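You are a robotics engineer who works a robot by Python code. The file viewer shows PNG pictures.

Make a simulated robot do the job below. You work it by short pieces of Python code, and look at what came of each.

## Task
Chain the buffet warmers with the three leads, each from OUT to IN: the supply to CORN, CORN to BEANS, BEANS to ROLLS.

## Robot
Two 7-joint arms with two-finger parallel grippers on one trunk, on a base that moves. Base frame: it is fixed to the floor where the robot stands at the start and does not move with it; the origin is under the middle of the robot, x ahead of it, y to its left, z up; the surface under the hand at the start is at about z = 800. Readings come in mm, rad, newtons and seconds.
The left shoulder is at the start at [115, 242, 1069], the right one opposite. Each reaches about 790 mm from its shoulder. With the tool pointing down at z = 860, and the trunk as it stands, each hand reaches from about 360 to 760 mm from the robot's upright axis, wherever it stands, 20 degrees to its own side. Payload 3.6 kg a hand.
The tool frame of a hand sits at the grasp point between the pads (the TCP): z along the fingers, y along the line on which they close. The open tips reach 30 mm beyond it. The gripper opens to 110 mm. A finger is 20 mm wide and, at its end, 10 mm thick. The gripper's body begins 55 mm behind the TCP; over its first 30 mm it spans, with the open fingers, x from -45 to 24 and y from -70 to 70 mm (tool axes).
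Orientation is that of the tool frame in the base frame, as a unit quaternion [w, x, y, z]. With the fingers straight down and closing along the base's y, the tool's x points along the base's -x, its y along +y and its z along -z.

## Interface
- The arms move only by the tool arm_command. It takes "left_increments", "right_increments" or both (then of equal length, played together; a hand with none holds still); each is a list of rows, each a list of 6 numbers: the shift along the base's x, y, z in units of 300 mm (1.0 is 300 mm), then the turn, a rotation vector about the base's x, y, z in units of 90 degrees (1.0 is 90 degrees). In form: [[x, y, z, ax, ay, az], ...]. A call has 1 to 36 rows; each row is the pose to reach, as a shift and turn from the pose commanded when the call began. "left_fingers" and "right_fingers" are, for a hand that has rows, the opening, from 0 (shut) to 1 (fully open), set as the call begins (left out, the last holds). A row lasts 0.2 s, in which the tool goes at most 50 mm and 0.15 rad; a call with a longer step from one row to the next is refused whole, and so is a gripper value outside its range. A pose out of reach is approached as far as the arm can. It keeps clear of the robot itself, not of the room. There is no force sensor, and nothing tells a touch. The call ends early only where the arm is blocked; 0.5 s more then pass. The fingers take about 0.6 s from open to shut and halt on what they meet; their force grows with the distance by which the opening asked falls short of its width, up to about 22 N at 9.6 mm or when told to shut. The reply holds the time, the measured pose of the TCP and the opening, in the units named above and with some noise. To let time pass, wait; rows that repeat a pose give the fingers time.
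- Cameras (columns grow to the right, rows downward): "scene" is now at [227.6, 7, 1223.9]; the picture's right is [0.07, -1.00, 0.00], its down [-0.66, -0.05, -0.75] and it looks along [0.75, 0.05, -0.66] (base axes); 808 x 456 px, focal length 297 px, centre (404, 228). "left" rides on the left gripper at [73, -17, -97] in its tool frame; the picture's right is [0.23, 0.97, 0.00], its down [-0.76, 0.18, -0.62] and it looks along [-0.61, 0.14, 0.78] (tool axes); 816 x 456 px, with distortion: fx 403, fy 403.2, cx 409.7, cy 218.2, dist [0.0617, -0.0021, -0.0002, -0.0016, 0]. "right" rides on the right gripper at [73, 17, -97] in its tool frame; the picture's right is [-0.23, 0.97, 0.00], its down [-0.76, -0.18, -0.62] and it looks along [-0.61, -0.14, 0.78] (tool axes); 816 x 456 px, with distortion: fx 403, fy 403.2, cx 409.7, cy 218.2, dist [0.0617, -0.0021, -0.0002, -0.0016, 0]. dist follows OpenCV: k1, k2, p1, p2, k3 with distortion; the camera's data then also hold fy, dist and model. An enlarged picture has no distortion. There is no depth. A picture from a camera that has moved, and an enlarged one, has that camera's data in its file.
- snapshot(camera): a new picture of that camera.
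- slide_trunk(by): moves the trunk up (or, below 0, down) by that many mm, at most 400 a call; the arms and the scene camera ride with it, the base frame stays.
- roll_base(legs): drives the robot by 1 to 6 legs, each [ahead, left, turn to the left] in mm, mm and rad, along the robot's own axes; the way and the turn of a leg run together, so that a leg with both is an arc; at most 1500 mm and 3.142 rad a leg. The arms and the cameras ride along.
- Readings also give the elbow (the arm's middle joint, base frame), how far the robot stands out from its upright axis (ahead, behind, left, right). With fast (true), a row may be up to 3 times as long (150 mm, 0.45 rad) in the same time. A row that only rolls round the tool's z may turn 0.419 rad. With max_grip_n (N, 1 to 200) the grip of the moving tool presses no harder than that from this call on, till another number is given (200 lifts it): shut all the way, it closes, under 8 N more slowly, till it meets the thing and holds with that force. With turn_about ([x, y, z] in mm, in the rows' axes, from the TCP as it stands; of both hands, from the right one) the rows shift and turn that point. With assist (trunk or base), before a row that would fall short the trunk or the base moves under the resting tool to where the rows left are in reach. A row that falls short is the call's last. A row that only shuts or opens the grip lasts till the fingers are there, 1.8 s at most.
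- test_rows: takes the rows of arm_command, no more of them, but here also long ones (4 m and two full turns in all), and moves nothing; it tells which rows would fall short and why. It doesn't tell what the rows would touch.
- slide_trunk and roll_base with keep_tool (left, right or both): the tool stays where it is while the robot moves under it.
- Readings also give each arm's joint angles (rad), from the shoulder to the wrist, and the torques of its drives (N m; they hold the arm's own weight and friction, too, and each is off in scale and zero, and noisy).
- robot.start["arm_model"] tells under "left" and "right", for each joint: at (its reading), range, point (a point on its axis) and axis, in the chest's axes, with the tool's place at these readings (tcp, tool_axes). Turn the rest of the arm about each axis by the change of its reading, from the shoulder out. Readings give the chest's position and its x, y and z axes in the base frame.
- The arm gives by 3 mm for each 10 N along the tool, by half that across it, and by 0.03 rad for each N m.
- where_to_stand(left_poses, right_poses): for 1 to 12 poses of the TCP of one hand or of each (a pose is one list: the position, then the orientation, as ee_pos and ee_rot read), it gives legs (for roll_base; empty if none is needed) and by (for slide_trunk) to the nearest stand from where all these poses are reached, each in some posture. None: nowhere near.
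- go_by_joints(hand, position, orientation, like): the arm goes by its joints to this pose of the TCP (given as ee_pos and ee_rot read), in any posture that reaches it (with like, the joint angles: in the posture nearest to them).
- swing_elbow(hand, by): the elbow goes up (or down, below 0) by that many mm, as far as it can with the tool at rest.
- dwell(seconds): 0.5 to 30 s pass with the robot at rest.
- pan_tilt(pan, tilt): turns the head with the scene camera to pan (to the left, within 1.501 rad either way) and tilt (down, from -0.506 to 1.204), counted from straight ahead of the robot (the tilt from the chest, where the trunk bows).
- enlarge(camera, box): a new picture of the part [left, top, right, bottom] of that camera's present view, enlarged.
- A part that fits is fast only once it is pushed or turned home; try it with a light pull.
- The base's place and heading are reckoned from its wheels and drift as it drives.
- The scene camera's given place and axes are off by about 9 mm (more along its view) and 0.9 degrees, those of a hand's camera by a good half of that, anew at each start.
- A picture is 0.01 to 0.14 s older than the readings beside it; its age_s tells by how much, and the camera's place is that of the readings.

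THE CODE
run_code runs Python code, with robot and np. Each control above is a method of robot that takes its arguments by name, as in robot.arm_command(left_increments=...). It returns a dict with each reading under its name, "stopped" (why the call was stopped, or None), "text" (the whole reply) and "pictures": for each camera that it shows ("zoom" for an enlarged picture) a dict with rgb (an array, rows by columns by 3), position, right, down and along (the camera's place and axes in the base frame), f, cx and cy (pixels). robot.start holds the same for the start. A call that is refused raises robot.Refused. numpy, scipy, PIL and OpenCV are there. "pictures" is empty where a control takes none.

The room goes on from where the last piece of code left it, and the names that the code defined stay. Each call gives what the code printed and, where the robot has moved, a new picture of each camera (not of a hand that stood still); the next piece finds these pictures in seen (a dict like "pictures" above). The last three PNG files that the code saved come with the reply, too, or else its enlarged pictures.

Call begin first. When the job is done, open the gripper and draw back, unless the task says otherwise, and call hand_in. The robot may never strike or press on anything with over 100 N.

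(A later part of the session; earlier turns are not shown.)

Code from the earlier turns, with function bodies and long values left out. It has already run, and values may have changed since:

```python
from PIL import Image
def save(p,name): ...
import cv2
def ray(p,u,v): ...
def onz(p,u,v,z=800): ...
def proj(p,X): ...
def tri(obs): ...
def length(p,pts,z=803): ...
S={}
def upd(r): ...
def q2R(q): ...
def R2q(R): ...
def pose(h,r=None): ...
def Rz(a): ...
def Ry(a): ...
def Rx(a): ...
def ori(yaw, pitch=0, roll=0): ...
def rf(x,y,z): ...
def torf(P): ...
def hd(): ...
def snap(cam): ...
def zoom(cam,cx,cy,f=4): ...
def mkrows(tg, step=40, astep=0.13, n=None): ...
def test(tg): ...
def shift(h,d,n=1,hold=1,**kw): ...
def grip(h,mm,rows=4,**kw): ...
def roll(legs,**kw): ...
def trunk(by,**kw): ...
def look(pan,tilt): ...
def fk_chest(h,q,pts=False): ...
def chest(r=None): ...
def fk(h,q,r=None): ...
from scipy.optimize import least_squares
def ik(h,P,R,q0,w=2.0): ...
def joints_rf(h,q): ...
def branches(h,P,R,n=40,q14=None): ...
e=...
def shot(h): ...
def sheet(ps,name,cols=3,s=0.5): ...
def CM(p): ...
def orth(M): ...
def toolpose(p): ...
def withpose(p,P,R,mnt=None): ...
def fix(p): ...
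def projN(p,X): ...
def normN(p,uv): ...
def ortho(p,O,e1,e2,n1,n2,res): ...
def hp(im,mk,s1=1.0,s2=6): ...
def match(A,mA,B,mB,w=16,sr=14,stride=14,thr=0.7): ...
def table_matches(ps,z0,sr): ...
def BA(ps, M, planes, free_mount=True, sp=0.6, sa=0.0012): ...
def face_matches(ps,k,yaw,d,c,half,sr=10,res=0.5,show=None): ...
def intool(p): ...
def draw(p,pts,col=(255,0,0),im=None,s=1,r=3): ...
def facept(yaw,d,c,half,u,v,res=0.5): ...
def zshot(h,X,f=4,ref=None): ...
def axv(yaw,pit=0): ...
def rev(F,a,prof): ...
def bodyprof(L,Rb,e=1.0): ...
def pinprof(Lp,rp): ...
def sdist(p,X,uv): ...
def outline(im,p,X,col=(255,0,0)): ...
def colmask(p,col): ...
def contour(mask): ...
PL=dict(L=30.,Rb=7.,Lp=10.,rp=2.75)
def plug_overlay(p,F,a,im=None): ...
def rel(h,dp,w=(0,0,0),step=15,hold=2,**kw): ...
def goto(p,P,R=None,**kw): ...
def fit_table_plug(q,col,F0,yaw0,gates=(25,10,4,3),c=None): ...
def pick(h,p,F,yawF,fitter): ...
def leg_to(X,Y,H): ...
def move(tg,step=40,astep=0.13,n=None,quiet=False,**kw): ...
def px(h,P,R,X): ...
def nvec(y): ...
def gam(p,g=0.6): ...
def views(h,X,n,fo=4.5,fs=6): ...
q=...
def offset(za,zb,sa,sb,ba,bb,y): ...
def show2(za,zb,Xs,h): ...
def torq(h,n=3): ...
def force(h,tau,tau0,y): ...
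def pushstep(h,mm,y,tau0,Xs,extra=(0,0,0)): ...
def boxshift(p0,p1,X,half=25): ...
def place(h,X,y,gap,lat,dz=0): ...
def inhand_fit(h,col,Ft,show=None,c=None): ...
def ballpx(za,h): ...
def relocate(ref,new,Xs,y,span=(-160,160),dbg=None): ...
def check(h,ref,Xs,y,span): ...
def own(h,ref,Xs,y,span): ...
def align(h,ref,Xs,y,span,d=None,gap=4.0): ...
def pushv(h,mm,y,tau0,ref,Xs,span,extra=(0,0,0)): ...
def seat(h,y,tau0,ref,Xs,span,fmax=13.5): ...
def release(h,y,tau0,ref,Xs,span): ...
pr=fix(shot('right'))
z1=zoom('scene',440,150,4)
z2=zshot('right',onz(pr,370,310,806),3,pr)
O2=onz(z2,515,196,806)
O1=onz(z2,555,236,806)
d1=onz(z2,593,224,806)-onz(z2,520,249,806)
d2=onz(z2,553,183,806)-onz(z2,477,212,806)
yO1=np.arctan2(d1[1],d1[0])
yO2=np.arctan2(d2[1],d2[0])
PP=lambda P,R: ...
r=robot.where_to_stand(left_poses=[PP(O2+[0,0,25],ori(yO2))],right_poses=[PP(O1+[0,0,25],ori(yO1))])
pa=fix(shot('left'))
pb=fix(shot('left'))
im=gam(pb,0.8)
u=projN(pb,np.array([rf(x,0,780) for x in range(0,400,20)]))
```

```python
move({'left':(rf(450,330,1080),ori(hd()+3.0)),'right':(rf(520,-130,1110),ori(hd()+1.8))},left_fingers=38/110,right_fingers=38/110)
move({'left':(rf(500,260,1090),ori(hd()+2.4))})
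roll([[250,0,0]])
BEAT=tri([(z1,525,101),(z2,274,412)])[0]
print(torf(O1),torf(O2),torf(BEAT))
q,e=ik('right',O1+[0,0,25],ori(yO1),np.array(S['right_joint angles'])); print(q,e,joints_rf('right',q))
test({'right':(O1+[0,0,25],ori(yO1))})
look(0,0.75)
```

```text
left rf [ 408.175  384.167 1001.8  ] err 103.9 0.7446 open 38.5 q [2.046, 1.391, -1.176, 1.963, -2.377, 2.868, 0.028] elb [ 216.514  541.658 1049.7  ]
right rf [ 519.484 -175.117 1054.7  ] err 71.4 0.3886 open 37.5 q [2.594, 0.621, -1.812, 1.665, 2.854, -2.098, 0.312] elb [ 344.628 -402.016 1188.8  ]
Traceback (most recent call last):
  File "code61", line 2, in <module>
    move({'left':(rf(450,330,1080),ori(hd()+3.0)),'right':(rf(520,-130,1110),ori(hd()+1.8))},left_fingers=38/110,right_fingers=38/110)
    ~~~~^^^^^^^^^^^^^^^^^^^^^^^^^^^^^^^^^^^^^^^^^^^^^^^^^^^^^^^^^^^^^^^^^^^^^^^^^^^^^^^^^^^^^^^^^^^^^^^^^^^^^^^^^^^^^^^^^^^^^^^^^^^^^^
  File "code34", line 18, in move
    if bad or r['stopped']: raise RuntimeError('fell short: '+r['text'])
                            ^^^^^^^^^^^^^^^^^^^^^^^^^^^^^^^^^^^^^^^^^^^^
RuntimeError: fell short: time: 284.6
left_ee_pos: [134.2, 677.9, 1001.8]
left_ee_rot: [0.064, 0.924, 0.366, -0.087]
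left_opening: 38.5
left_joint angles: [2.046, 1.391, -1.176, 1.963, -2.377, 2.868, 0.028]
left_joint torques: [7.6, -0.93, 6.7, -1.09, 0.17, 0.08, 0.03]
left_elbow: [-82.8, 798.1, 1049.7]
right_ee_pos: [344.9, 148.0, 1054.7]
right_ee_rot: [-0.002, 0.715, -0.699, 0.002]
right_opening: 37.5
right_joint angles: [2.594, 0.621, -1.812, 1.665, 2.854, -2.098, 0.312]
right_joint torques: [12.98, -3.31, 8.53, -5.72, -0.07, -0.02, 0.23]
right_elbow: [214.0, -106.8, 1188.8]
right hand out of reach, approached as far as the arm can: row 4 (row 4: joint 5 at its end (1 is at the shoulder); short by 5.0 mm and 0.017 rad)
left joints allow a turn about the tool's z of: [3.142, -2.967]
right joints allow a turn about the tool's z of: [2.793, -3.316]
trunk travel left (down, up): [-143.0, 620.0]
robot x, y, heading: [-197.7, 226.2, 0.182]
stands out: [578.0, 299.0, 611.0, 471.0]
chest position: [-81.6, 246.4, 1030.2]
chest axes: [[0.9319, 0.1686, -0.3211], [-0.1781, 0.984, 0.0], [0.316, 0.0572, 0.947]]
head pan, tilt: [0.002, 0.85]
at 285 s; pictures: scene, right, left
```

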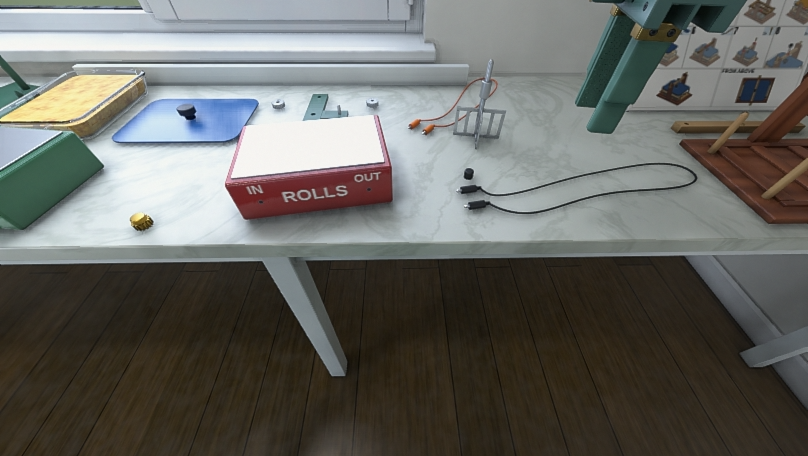

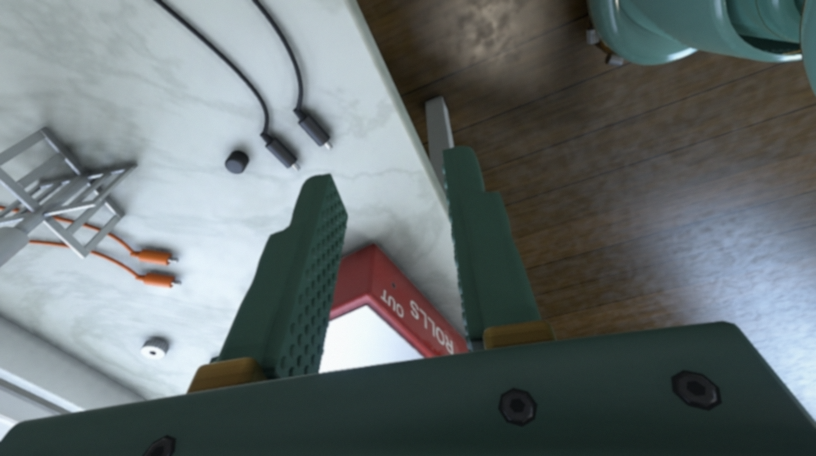

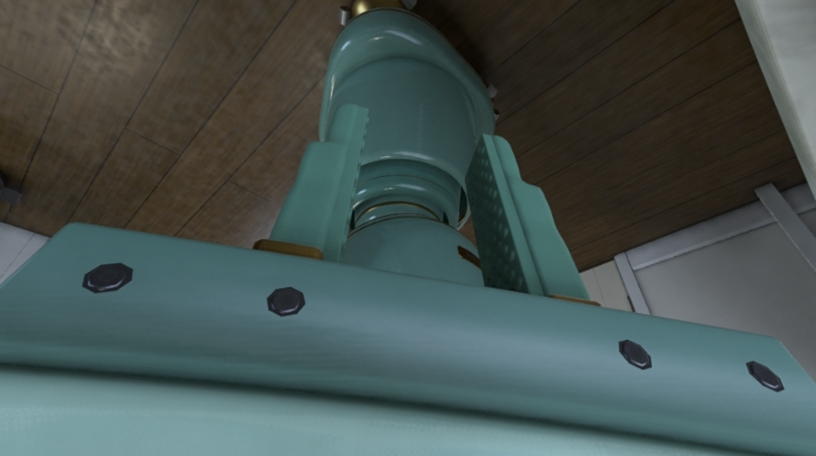

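```python
move({'left':(rf(450,300,980),ori(hd()+3.0)),'right':(rf(520,-150,1010),ori(hd()+1.8))})
trunk(50)
move({'left':(rf(490,220,1040),ori(hd()+2.4)),'right':(rf(540,-60,1060),ori(hd()+2.2))})
roll([[250,0,0]])
BEAT=tri([(z1,525,101),(z2,274,412)])[0]
print(torf(O1),torf(O2),torf(BEAT))
q,e=ik('right',O1+[0,0,25],ori(yO1),np.array(S['right_joint angles'])); print(q,e,joints_rf('right',q))
test({'right':(O1+[0,0,25],ori(yO1))})
look(0,0.8)
```

```text
left rf [451.233 301.    978.8  ] err 2.0 0.0047 open 38.5 q [2.101, 1.148, -1.288, 2.1, -2.231, 2.492, -0.096] elb [ 284.554  512.461 1063.4  ]
right rf [ 520.479 -149.27  1010.9  ] err 1.3 0.0051 open 37.5 q [2.416, 0.602, -1.682, 1.733, 2.723, -2.075, 0.028] elb [ 376.403 -395.663 1153.1  ]
trunk [-193.0, 570.0] None [581.0, 299.0, 578.0, 452.0] [  96.92    -2.492 1078.4  ]
left rf [ 489.231  219.069 1039.7  ] err 1.2 0.0036 open 38.5 q [2.135, 0.824, -1.442, 1.859, -2.135, 2.335, -0.518] elb [ 338.255  450.111 1144.7  ]
right rf [ 536.771  -59.639 1061.8  ] err 3.9 0.0057 open 37.5 q [2.239, 0.295, -1.576, 1.41, 2.695, -2.162, -0.304] elb [ 397.134 -305.119 1192.9  ]
base [52.6, 273.4, 0.177] None [596.0, 298.0, 519.0, 367.0]
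[639.901 -21.558 806.   ] [617.578 -53.08  806.   ] [ 592.908 -161.153  962.027]
[ 1.781 -0.022 -1.685  0.795  2.15  -1.748 -1.079] 0.055371014486784935 [[ 112.326 -178.097 1074.355]
 [ 112.273 -246.095 1074.357]
 [ 205.727 -244.071 1069.218]
 [ 422.924 -210.412 1054.108]
 [ 506.884 -163.47  1044.298]
 [ 639.878  -21.526 1021.069]
 [ 639.809  -21.558  966.07 ]]
every row is in reach
at 295 s; pictures: scene, right, left
```

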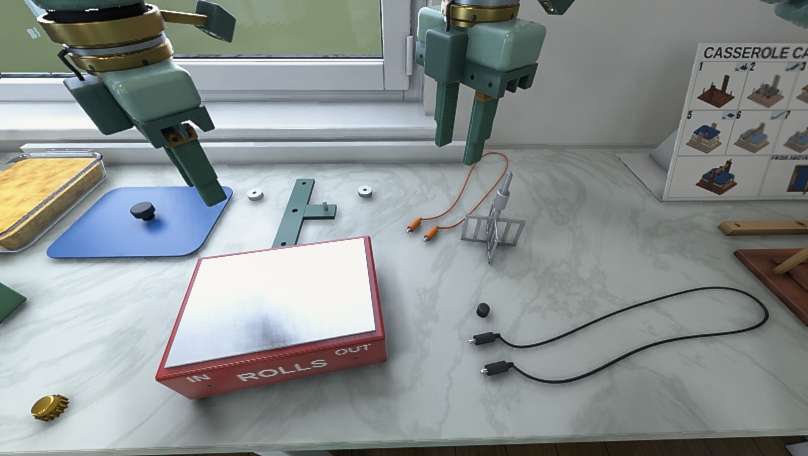

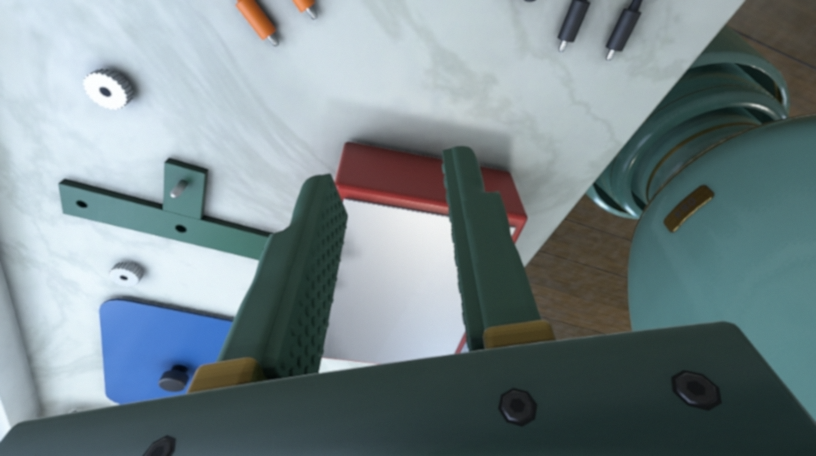

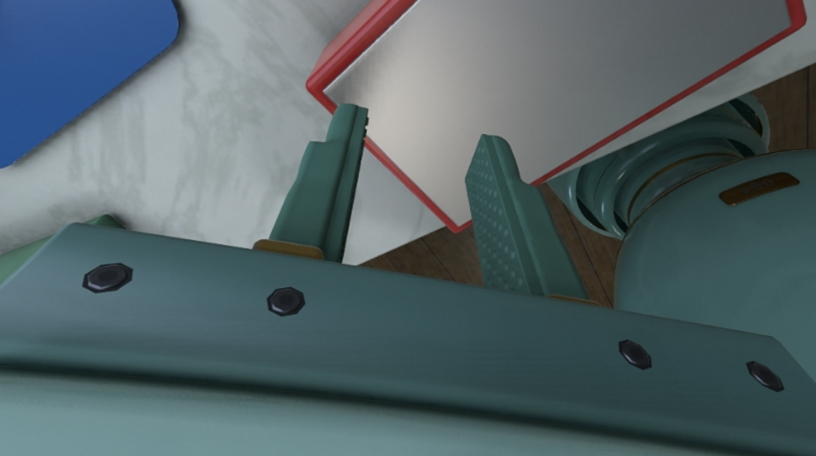

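```python
move({'right':(O1+[0,0,215],ori(yO1))},step=25)
move({'right':(O1+[0,0,110],ori(yO1))},step=20)
p=fix(shot('right')); q=zshot('right',(O1+O2)/2,3,p)
F,yawF=fit_table_plug(q,'orange',O1+15*axv(yO1),yO1,gates=(50,25,10,4,3)); a=axv(yawF)
F2,yaw2=fit_table_plug(q,'orange',O2+15*axv(yO2),yO2,gates=(50,25,10,4,3))
Image.fromarray(plug_overlay(q,F2,axv(yaw2),plug_overlay(q,F,a))).save('p0.png')
```

```text
right rf [ 639.373  -21.109 1019.8  ] err 1.4 0.003 open 37.5 q [2.056, -0.096, -1.457, 0.625, 2.445, -2.269, -0.876] elb [ 414.035 -185.907 1142.   ]
right rf [640.219 -23.19  917.1  ] err 2.0 0.0087 open 37.5 q [1.857, 0.003, -1.464, 0.845, 2.192, -2.032, -0.915] elb [ 424.918 -216.501 1082.2  ]
fit [626.935 -14.613] 143.70080379759355 0.5433024537717444 408
fit [603.862 -46.152] 143.72561604499637 0.7196444746035695 433
at 299 s; pictures: scene, right, p0.png
```

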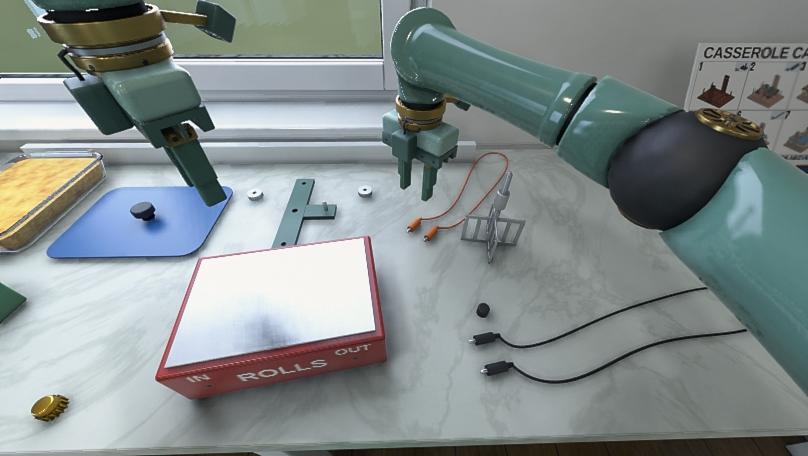

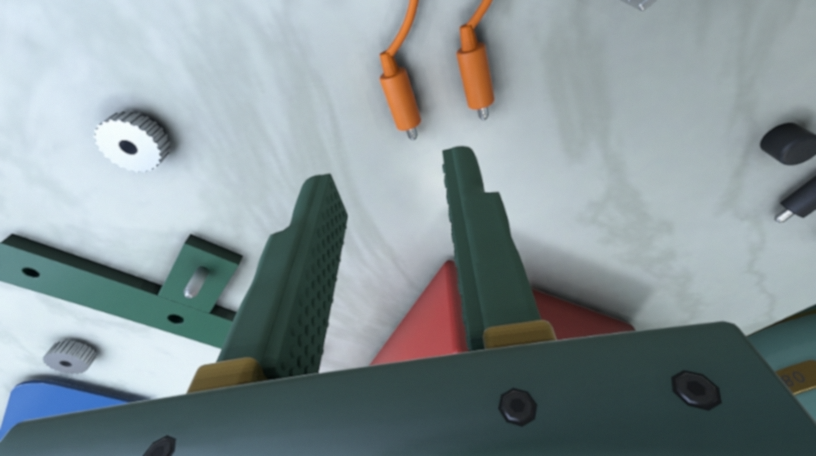

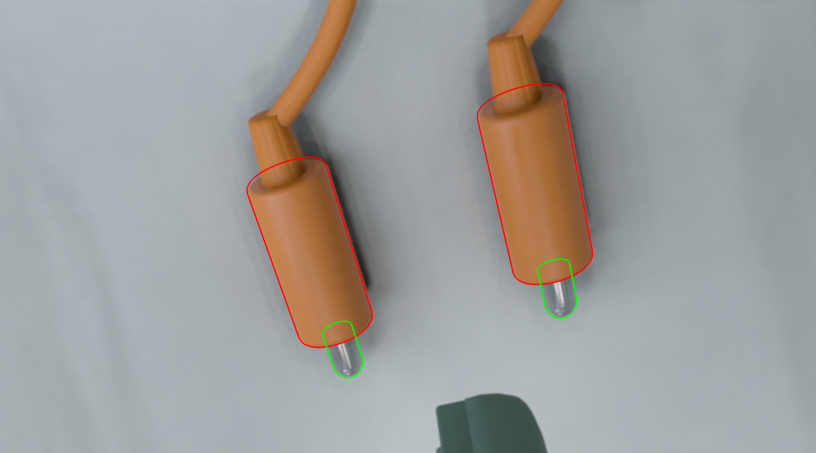

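```python
def colmask(p,col):
    im=cv2.GaussianBlur(np.asarray(p['rgb']).astype(np.float32),(0,0),0.8)+3; r,g,b=im[...,0],im[...,1],im[...,2]
    if col=='blue': return (b/(r+g)>0.82)
    if col=='orange': return (r/(g+b)>0.72)
goto(p,F-15.5*a+[0,0,65],ori(yawF),right_fingers=32/110)
p=fix(shot('right')); q=zshot('right',F-10*a,3,p); F,yawF=fit_table_plug(q,'orange',F,yawF)
FtR=pick('right',p,F,yawF,lambda q,F,y:fit_table_plug(q,'orange',F,y))
print(torf(S['right_elbow']))
```

```text
fit [626.231 -15.042] 143.34325884858137 0.9113274149967197 501
fit [626.769 -14.144] 143.2933182760869 1.0921685058533228 532
[686.68  363.687 842.671] [-15.953   0.974  36.851] [-1.    -0.002 -0.001]
fit [626.544 -14.308] 143.437897006172 1.134128602607916 548
[685.959 363.317 830.8  ] [-15.481   0.742  25.014] [-1.    -0.     0.001]
right opening 12.9
12.6
[ 420.561 -219.277 1046.8  ]
at 306 s; pictures: scene, right, p0.png
```

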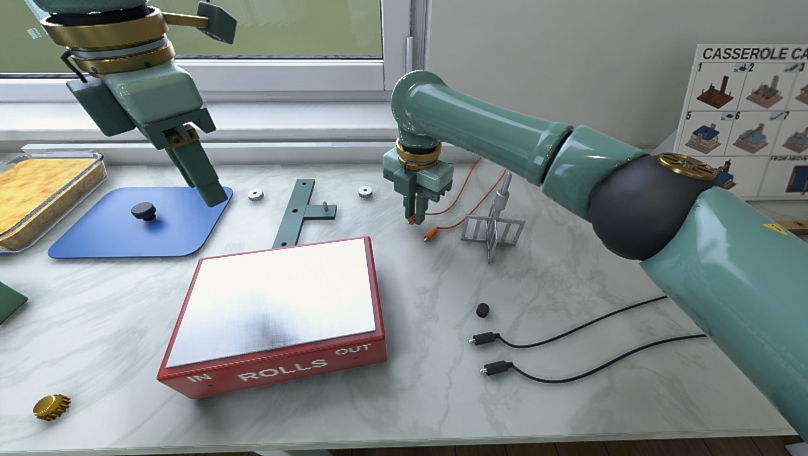

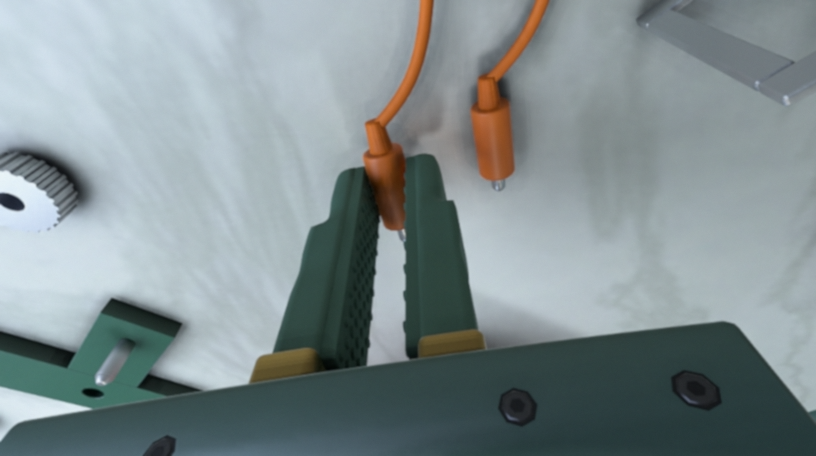

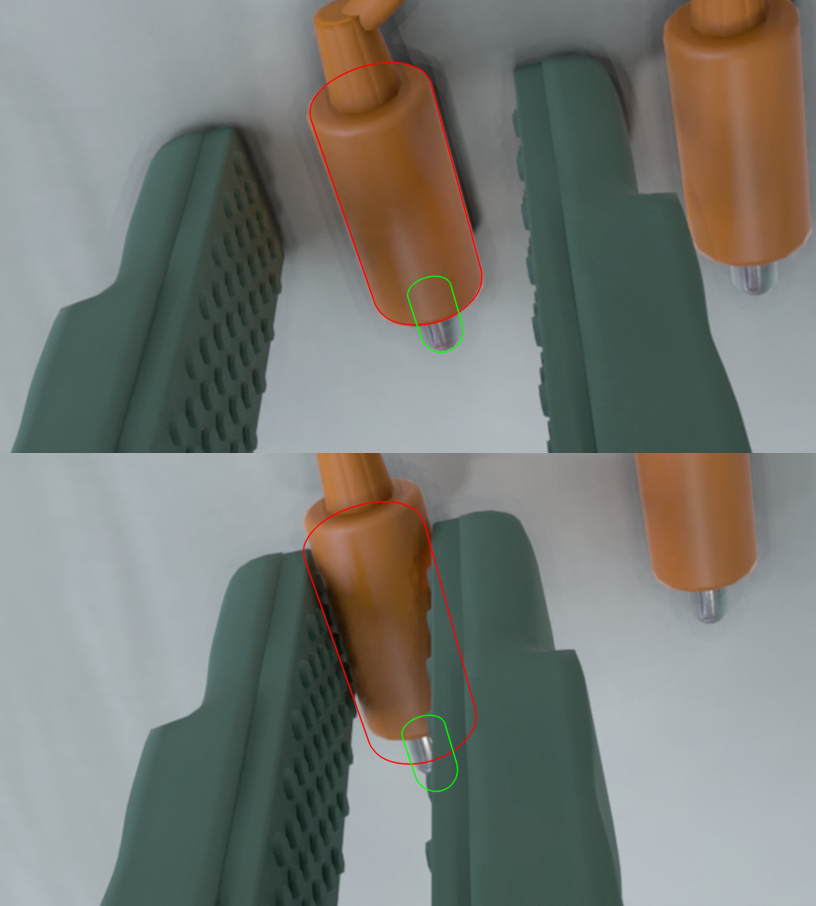

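```python
zs=zoom('scene',420,218,6); Image.fromarray(gam(zs,0.8)).save('p0.png')
p=fix(shot('right')); print(p['TP'],S['right_opening'],S['right_joint torques'])
q=zshot('right',p['TP']+p['TR']@[0,0,25],4,p); Image.fromarray(gam(q,0.8)).save('p1.png')
```

```text
[684.224 362.456 853.641] 12.6 [19.03, -1.34, 7.58, 0.09, 0.0, -0.12, 0.21]
at 307 s; pictures: scene, p0.png, p1.png
```

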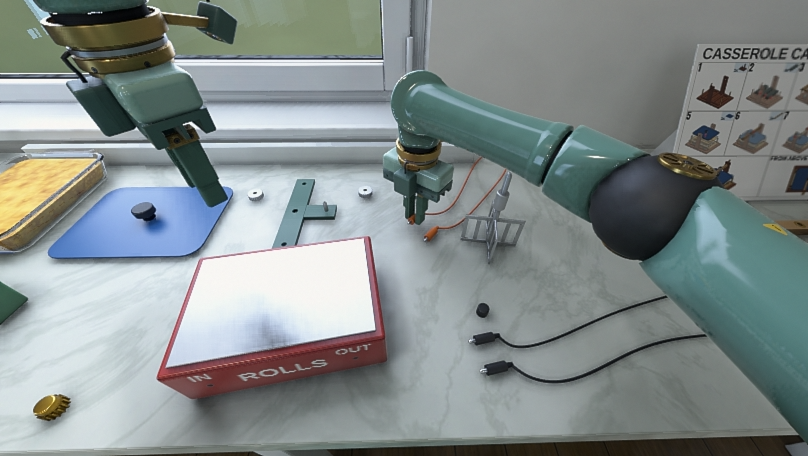

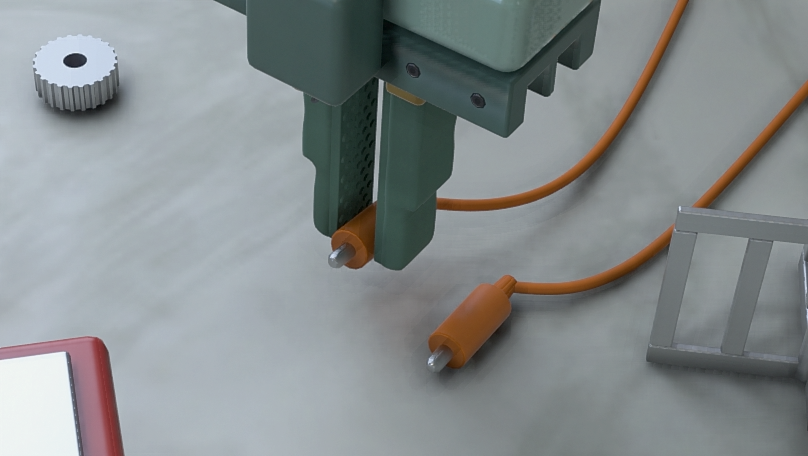

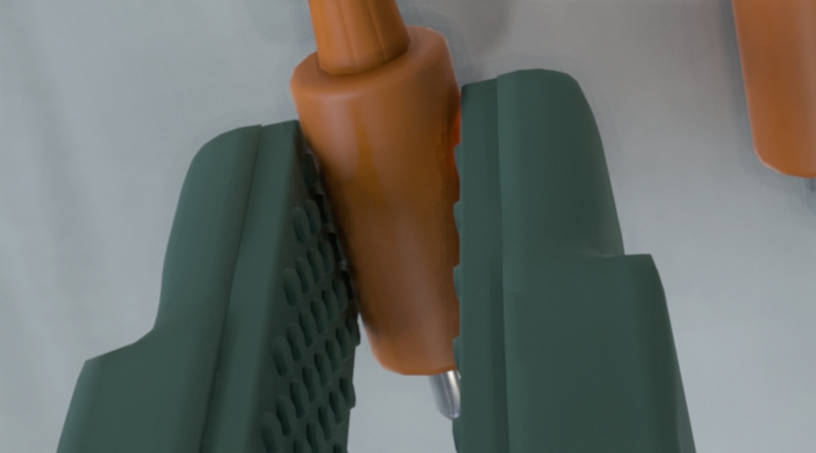

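```python
print(S['robot x, y, heading'],S['chest position'],S['chest axes'],S['trunk travel left (down, up)'])
print(pr['S']['robot x, y, heading'])
qt=intool(q); c=contour(colmask(q,'orange'))
c=c[~((c[:,0]>440)&(c[:,1]>85))]; c=c[~((c[:,0]<412)&(c[:,0]>310)&(c[:,1]<50))]
for zfix in (24,26,28,30):
    def mdl(x): return rev(np.array([x[0],x[1],zfix]),axv(np.pi,x[2]),bodyprof(PL['L'],PL['Rb']))
    x=np.array([-15.5+(24.7-zfix)*0.75+3.5,0,0])
    for gate in (25,12,6,4):
        sel=c[np.abs(sdist(qt,mdl(x),c))<gate]
        s=least_squares(lambda y:sdist(qt,mdl(y),sel)+0.5,x,loss='cauchy'); x=s.x
    print(zfix,x,len(sel),np.median(np.abs(s.fun)),s.cost)
```

```text
[52.5, 273.4, 0.177] [145.3, 286.7, 1078.9] [[0.9506, 0.1691, -0.2605], [-0.1752, 0.9845, -0.0001], [0.2564, 0.0458, 0.9655]] [-191.0, 572.0]
[-197.7, 226.1, 0.182]
24 [-12.703   0.889  -0.087] 355 0.9293016082664565 146.57086869260604
26 [-13.734   0.37   -0.084] 428 1.0148637905181292 192.15238773015608
28 [-14.953  -0.205  -0.113] 448 0.6292971611923122 118.54470336685822
30 [-16.654  -0.716  -0.123] 379 0.7035241256819234 152.77841174432126
at 307 s; pictures: none, as the robot has not moved
```

```python
rel('right',[0,0,-19],step=6)
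p=fix(shot('right')); print(p['TP'],S['right_joint torques'])
grip('right',32,rows=5)
p=fix(shot('right')); q=zshot('right',F-10*a,3,p)
F,yawF=fit_table_plug(q,'orange',F,yawF,gates=(40,25,10,4,3)); a=axv(yawF)
print(p['TP'],p['TR'].T@(F-p['TP']),p['TR'].T@a)
Image.fromarray(plug_overlay(q,F,a)).save('p0.png')
zs=zoom('scene',420,222,6); Image.fromarray(gam(zs,0.8)).save('p1.png')
```

```text
[683.931 362.375 837.401] [18.38, -1.28, 7.06, 0.02, -0.06, -0.26, 0.2]
right opening 31.9
fit [625.71  -15.728] 144.0292754735822 0.7574243822128892 570
[684.226 361.517 835.68 ] [-14.546   0.071  29.896] [-1.     0.02   0.001]
at 311 s; pictures: scene, right, p0.png, p1.png
```

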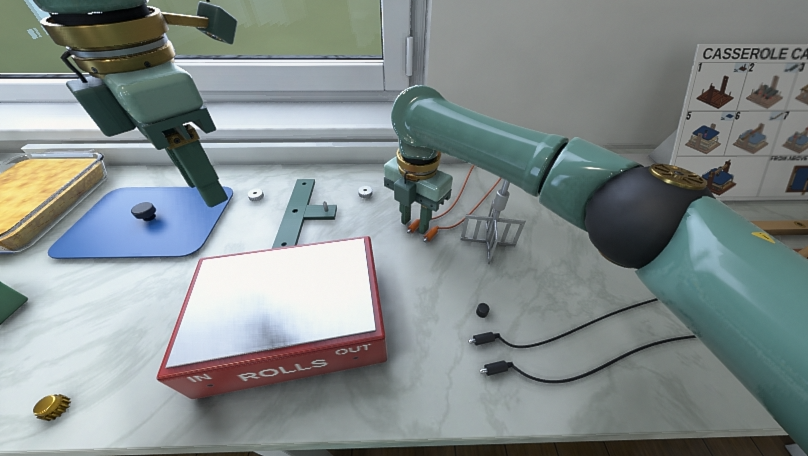

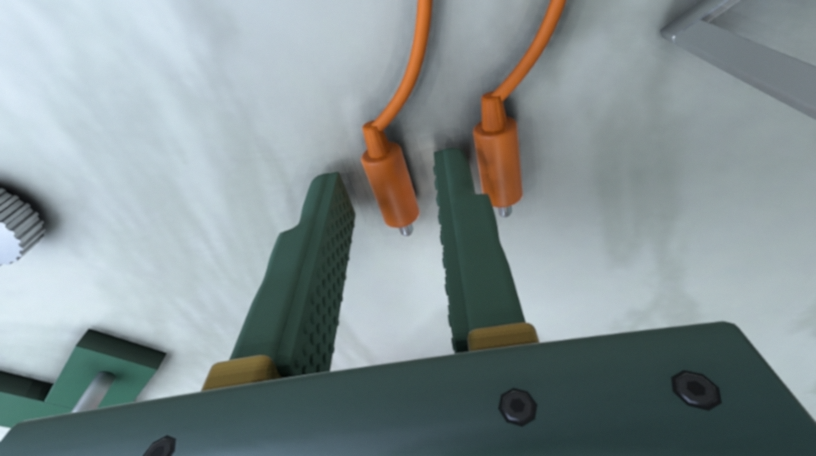

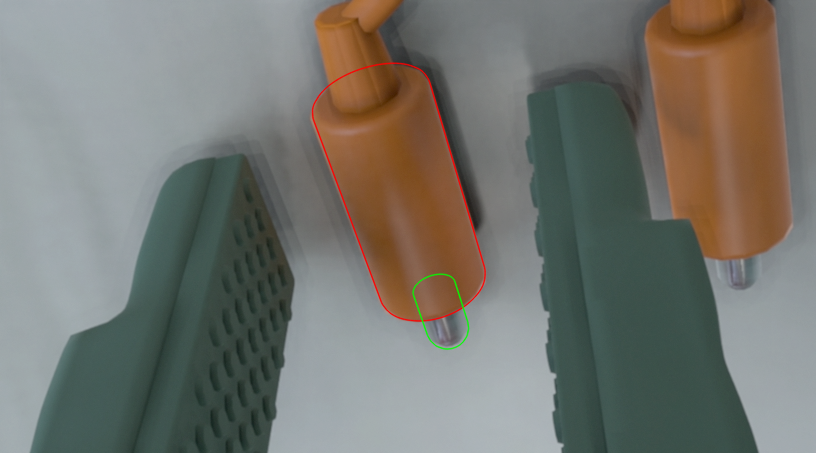

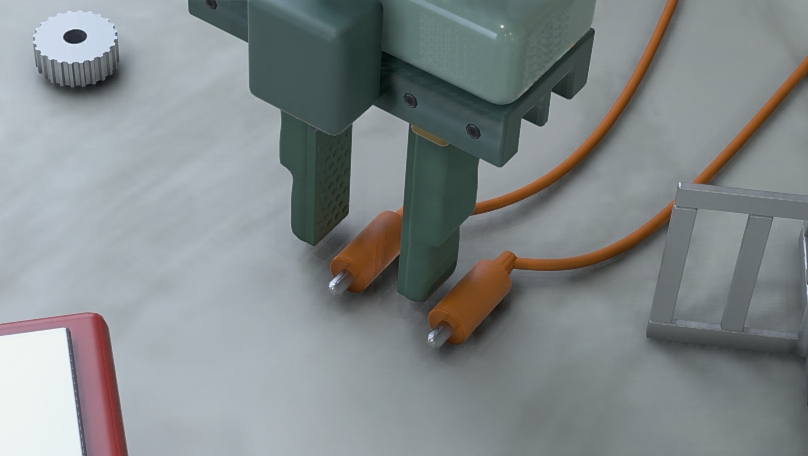

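```python
def finish_pick(h,p,F,yawF,fitter):
    a=axv(yawF)
    goto(p,F-15.5*a+[0,0,24.4],ori(yawF),hold=4,**{h+'_fingers':20/110})
    for i in range(3):
        p=fix(shot(h)); q=zshot(h,F-10*a,3,p)
        F,yawF=fitter(q,F,yawF); a=axv(yawF)
        Ft=p['TR'].T@(F-p['TP']); print(p['TP'],Ft,p['TR'].T@a,S['trunk travel left (down, up)'],S[h+'_joint torques'])
        if abs(Ft[1])<1.5 and abs(Ft[0]+15.5)<1.5 and abs(Ft[2]-24.4)<1.0: break
        goto(p,F-15.5*a+[0,0,24.4],None,hold=3)
    im0=plug_overlay(q,F,a)
    grip(h,0,rows=6,max_grip_n=22)
    p=fix(shot(h)); Ft[1]=0; q=zshot(h,p['TP']+p['TR']@(Ft+[8,0,0]),3,p); im1=plug_overlay(intool(q),Ft,np.array([-1.,0,0])); print(p['TP'])
    rel(h,[0,0,25],step=8)
    p=fix(shot(h)); q=zshot(h,p['TP']+p['TR']@(Ft+[8,0,0]),3,p); im2=plug_overlay(intool(q),Ft,np.array([-1.,0,0]))
    Image.fromarray(np.hstack([im0[:,200:620],im1[:,200:620],im2[:,200:620]])).save('p0.png'); print(S[h+'_opening'])
    return Ft
fo=lambda q,F,y:fit_table_plug(q,'orange',F,y)
FtR=finish_pick('right',p,F,yawF,fo)
```

```text
fit [625.778 -14.924] 143.9972704527528 0.6777336744919751 456
[685.45  362.056 830.872] [-15.801   0.092  25.11 ] [-1.    -0.002  0.003] [-191.0, 572.0] [18.98, -1.45, 7.24, 0.23, -0.03, -0.13, 0.19]
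right opening 12.8
[685.627 361.302 831.114]
12.8
at 316 s; pictures: scene, right, p0.png
```

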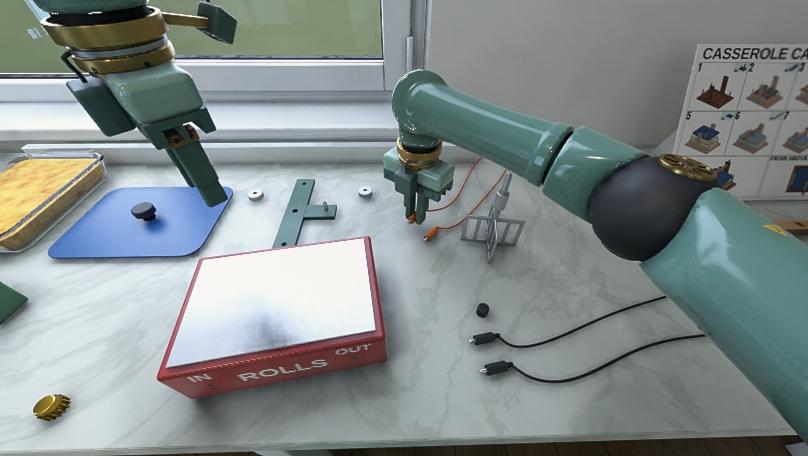

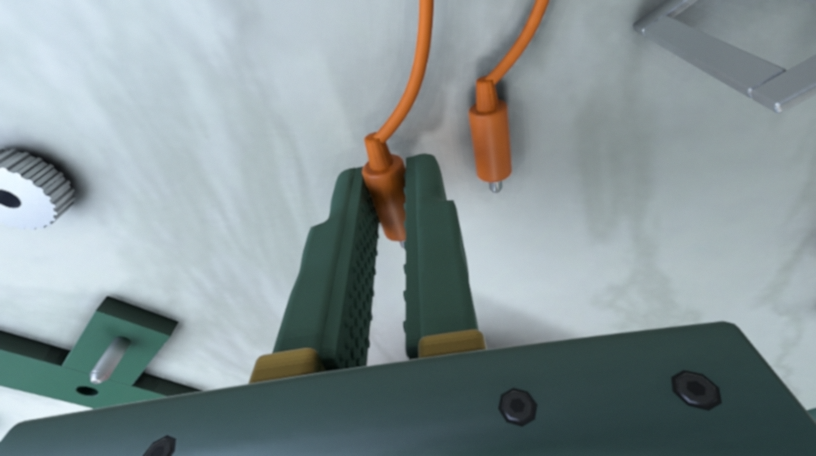

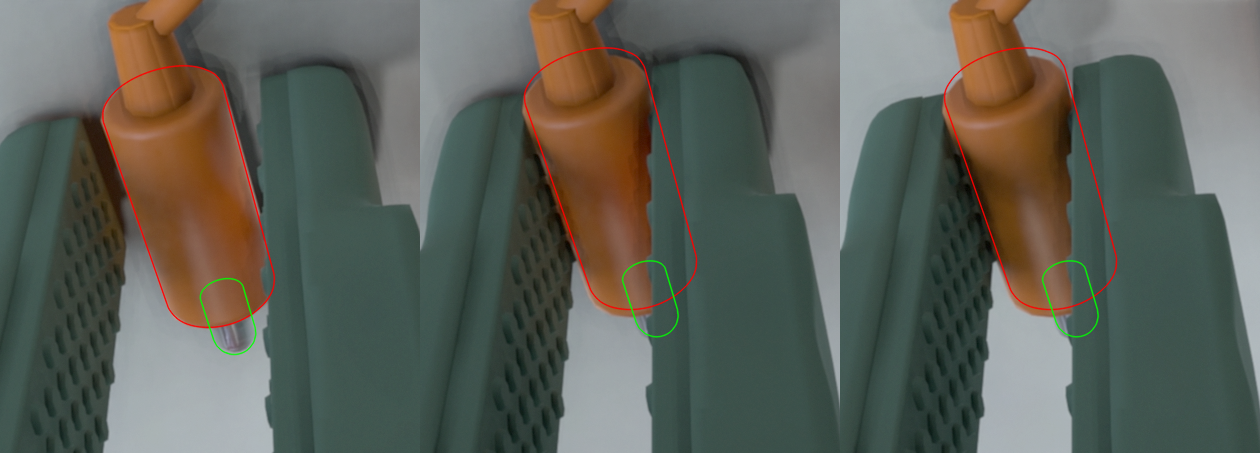

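```python
move({'right':(rf(645,-35,960),ori(yawF))},step=20)
move({'right':(rf(665,-110,1050),ori(hd()+2.2))},step=20)
move({'right':(rf(690,-270,1075),ori(hd()+1.8))},step=20)
```

```text
right rf [645.88  -35.276 960.3  ] err 1.0 0.0054 open 12.8 q [1.934, -0.009, -1.447, 0.771, 2.293, -2.149, -0.99] elb [ 422.851 -216.131 1105.8  ]
right rf [ 664.84 -109.88 1051.6 ] err 1.6 0.002 open 12.8 q [2.101, 0.037, -1.454, 0.56, 2.501, -2.368, -0.764] elb [ 414.074 -231.12  1156.9  ]
right rf [ 687.349 -262.325 1070.4  ] err 9.3 0.0245 open 12.8 q [2.147, 0.136, -1.468, 0.23, 2.436, -2.435, -0.791] elb [ 408.353 -260.268 1168.7  ]
Traceback (most recent call last):
  File "code69", line 4, in <module>
    move({'right':(rf(690,-270,1075),ori(hd()+1.8))},step=20)
    ~~~~^^^^^^^^^^^^^^^^^^^^^^^^^^^^^^^^^^^^^^^^^^^^^^^^^^^^^
  File "code34", line 18, in move
    if bad or r['stopped']: raise RuntimeError('fell short: '+r['text'])
                            ^^^^^^^^^^^^^^^^^^^^^^^^^^^^^^^^^^^^^^^^^^^^
RuntimeError: fell short: time: 321.5
left_ee_pos: [495.4, 571.5, 1039.0]
left_ee_rot: [-0.001, 0.96, -0.279, -0.001]
left_opening: 38.5
left_joint angles: [2.138, 0.824, -1.442, 1.859, -2.133, 2.339, -0.518]
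left_joint torques: [13.49, -1.19, 7.43, -1.79, -0.02, -0.04, -0.05]
left_elbow: [303.6, 769.9, 1146.7]
right_ee_pos: [775.3, 136.2, 1070.4]
right_ee_rot: [-0.002, 0.842, -0.54, 0.001]
right_opening: 12.8
right_joint angles: [2.147, 0.136, -1.468, 0.23, 2.436, -2.435, -0.791]
right_joint torques: [19.9, -1.6, 3.49, 0.34, -0.07, -0.05, 0.25]
right_elbow: [500.3, 89.1, 1168.7]
right hand out of reach, approached as far as the arm can: row 9 (row 9: the arm is stretched; short by 10.0 mm and 0.017 rad)
right joints allow a turn about the tool's z of: [3.84, -2.269]
trunk travel left (down, up): [-191.0, 572.0]
robot x, y, heading: [52.5, 273.4, 0.177]
stands out: [748.0, 298.0, 519.0, 358.0]
chest position: [146.8, 286.7, 1076.8]
chest axes: [[0.9497, 0.169, -0.2638], [-0.1753, 0.9845, -0.0003], [0.2597, 0.0465, 0.9646]]
head pan, tilt: [0.002, 0.801]
at 322 s; pictures: scene, right
```

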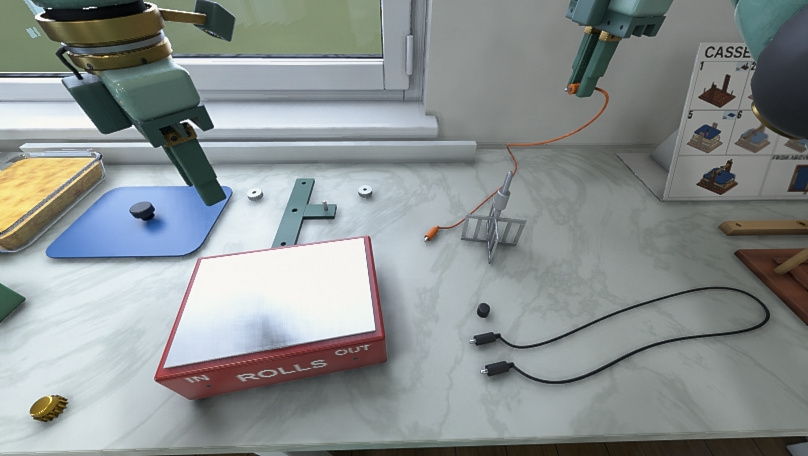

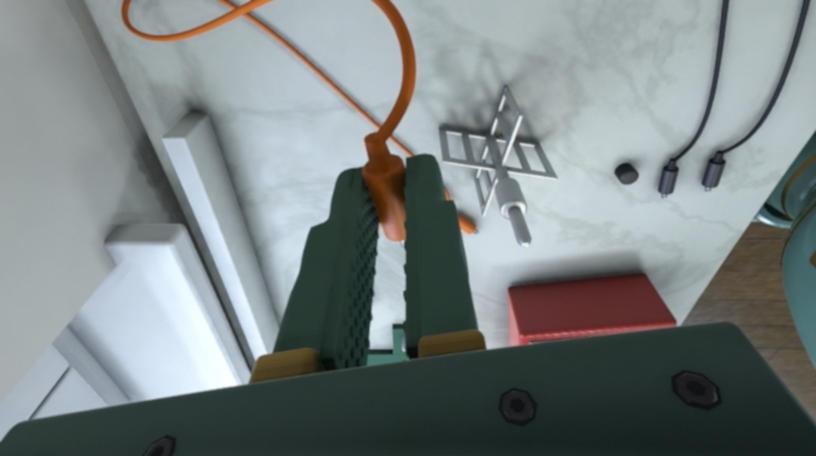

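```python
pr=fix(shot('right'))
print('tip',torf(onz(pr,525,243,962)),'blade top',torf(onz(pr,483,215,865)),'blade bottom',torf(onz(pr,478,180,803)))
move({'right':(rf(665,-275,1060),ori(hd()+1.8))},step=20)
C2=F2-15.5*axv(yaw2)
move({'left':(C2+[0,0,230]+Rz(hd())@[0,30,0],ori(yaw2))},step=25,left_fingers=30/110)
move({'left':(C2+[0,0,140],ori(yaw2))},step=20)
p=fix(shot('left')); q=zshot('left',C2,3,p)
F,yawF=fit_table_plug(q,'orange',F2,yaw2,gates=(50,25,10,4,3)); a=axv(yawF)
Image.fromarray(plug_overlay(q,F,a)).save('p0.png')
zs=zoom('scene',460,200,3); Image.fromarray(gam(zs,0.8)).save('p1.png')
```

```text
tip [ 601.675 -165.903  962.   ] blade top [ 607.994 -113.4    865.   ] blade bottom [ 604.193 -111.82   803.   ]
right rf [ 664.809 -274.75  1062.   ] err 2.0 0.0031 open 12.8 q [2.119, 0.408, -1.477, 0.752, 2.543, -2.442, -0.496] elb [ 399.742 -345.89  1158.4  ]
left rf [ 614.43   -25.384 1035.4  ] err 2.0 0.0066 open 30.4 q [2.133, -0.136, -1.56, 0.689, -2.154, 2.224, -0.578] elb [ 405.383  166.117 1162.   ]
left rf [617.048 -55.617 947.   ] err 1.4 0.004 open 30.4 q [1.958, -0.194, -1.548, 0.682, -2.175, 2.039, -0.435] elb [ 413.457  148.215 1109.2  ]
fit [603.632 -46.05 ] 143.80665466129682 0.5872964706858284 397
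at 328 s; pictures: scene, right, left, p0.png, p1.png
```

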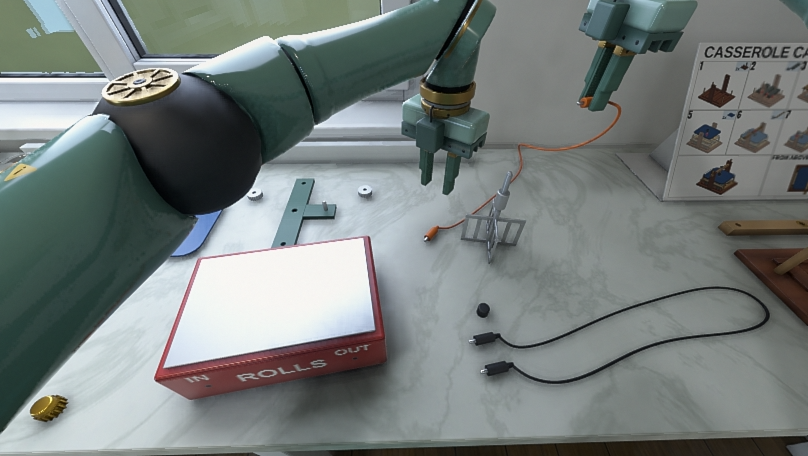

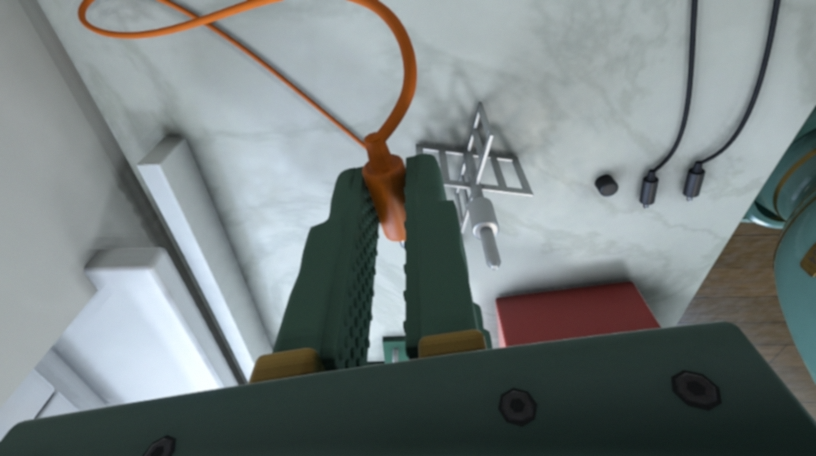

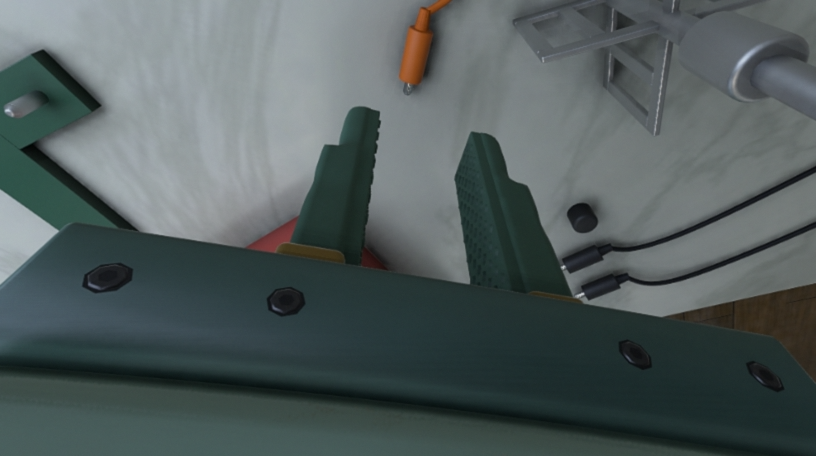

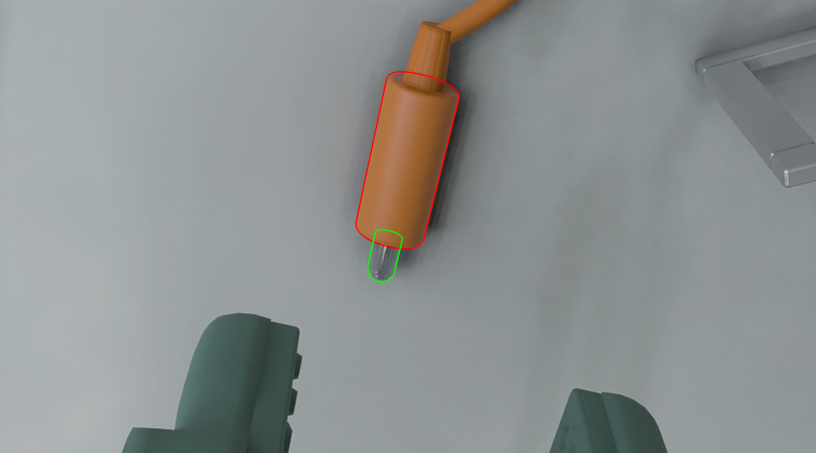

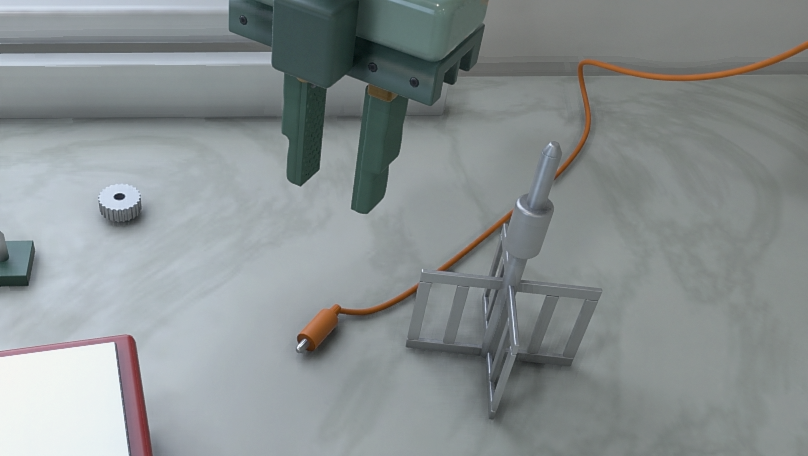

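```python
goto(p,F-15.5*a+[0,0,75],ori(yawF))
p=fix(shot('left')); q=zshot('left',F-10*a,3,p); F,yawF=fo(q,F,yawF); a=axv(yawF)
goto(p,F-15.5*a+[0,0,38],ori(yawF),step=10)
p=fix(shot('left')); q=zshot('left',F-10*a,3,p); F,yawF=fo(q,F,yawF); a=axv(yawF)
print(p['TR'].T@(F-p['TP']))
zs=zoom('scene',460,210,4); Image.fromarray(gam(zs,0.8)).save('p1.png')
pr=fix(shot('right'))
```

```text
fit [603.497 -47.424] 143.71971403365797 0.8429357144788412 496
fit [603.681 -46.407] 143.7423765025582 1.4384154818495176 561
[-16.332   0.981  40.189]
at 333 s; pictures: scene, left, p1.png
```

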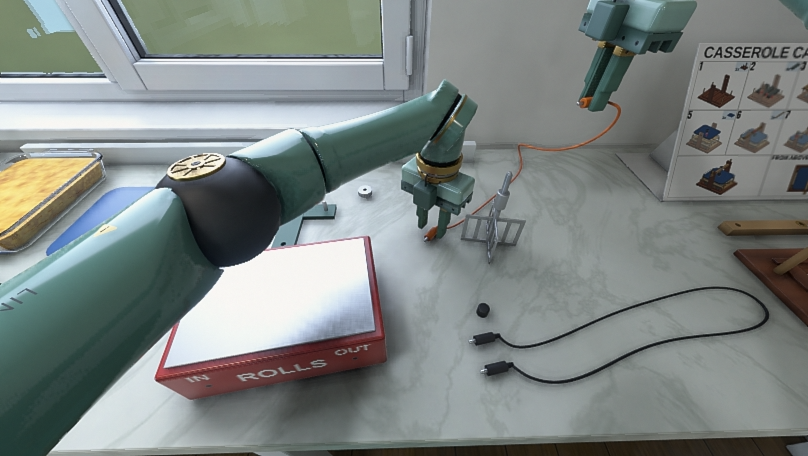

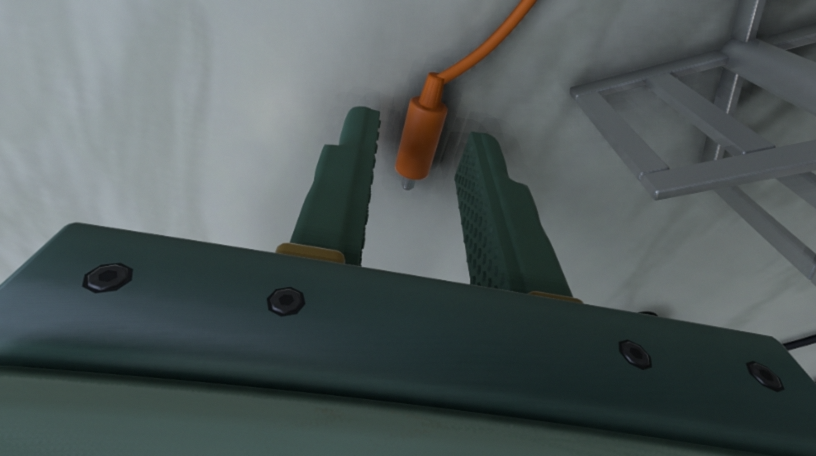

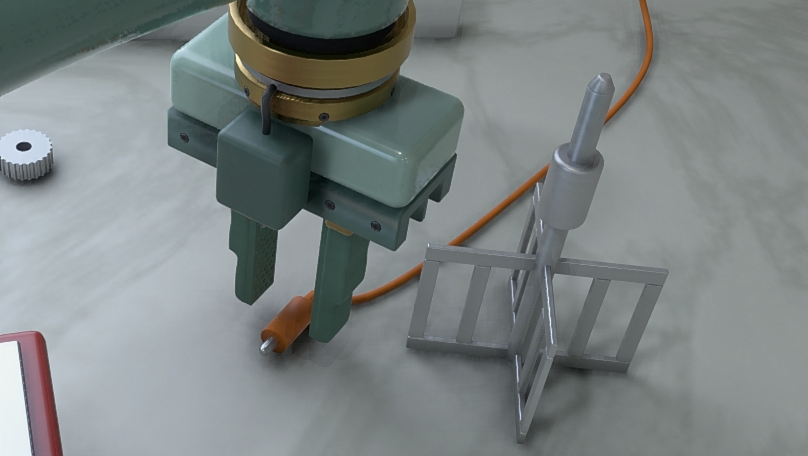

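```python
goto(p,F-15.5*a+[0,0,28],ori(yawF),step=6)
p=fix(shot('left')); q=zshot('left',F-10*a,3,p); F,yawF=fo(q,F,yawF); a=axv(yawF)
FtL=finish_pick('left',p,F,yawF,fo)
```

```text
fit [603.562 -47.014] 143.42936857474052 0.7351025171244601 505
fit [603.856 -47.013] 142.8593437220381 0.6934537285240481 468
[669.126 326.374 830.465] [-15.637  -0.08   24.65 ] [-1.    -0.012 -0.001] [-191.0, 572.0] [18.11, -0.43, 4.88, 0.37, -0.06, -0.01, -0.03]
left opening 12.8
[668.833 326.172 830.647]
12.8
at 340 s; pictures: scene, left, p0.png
```

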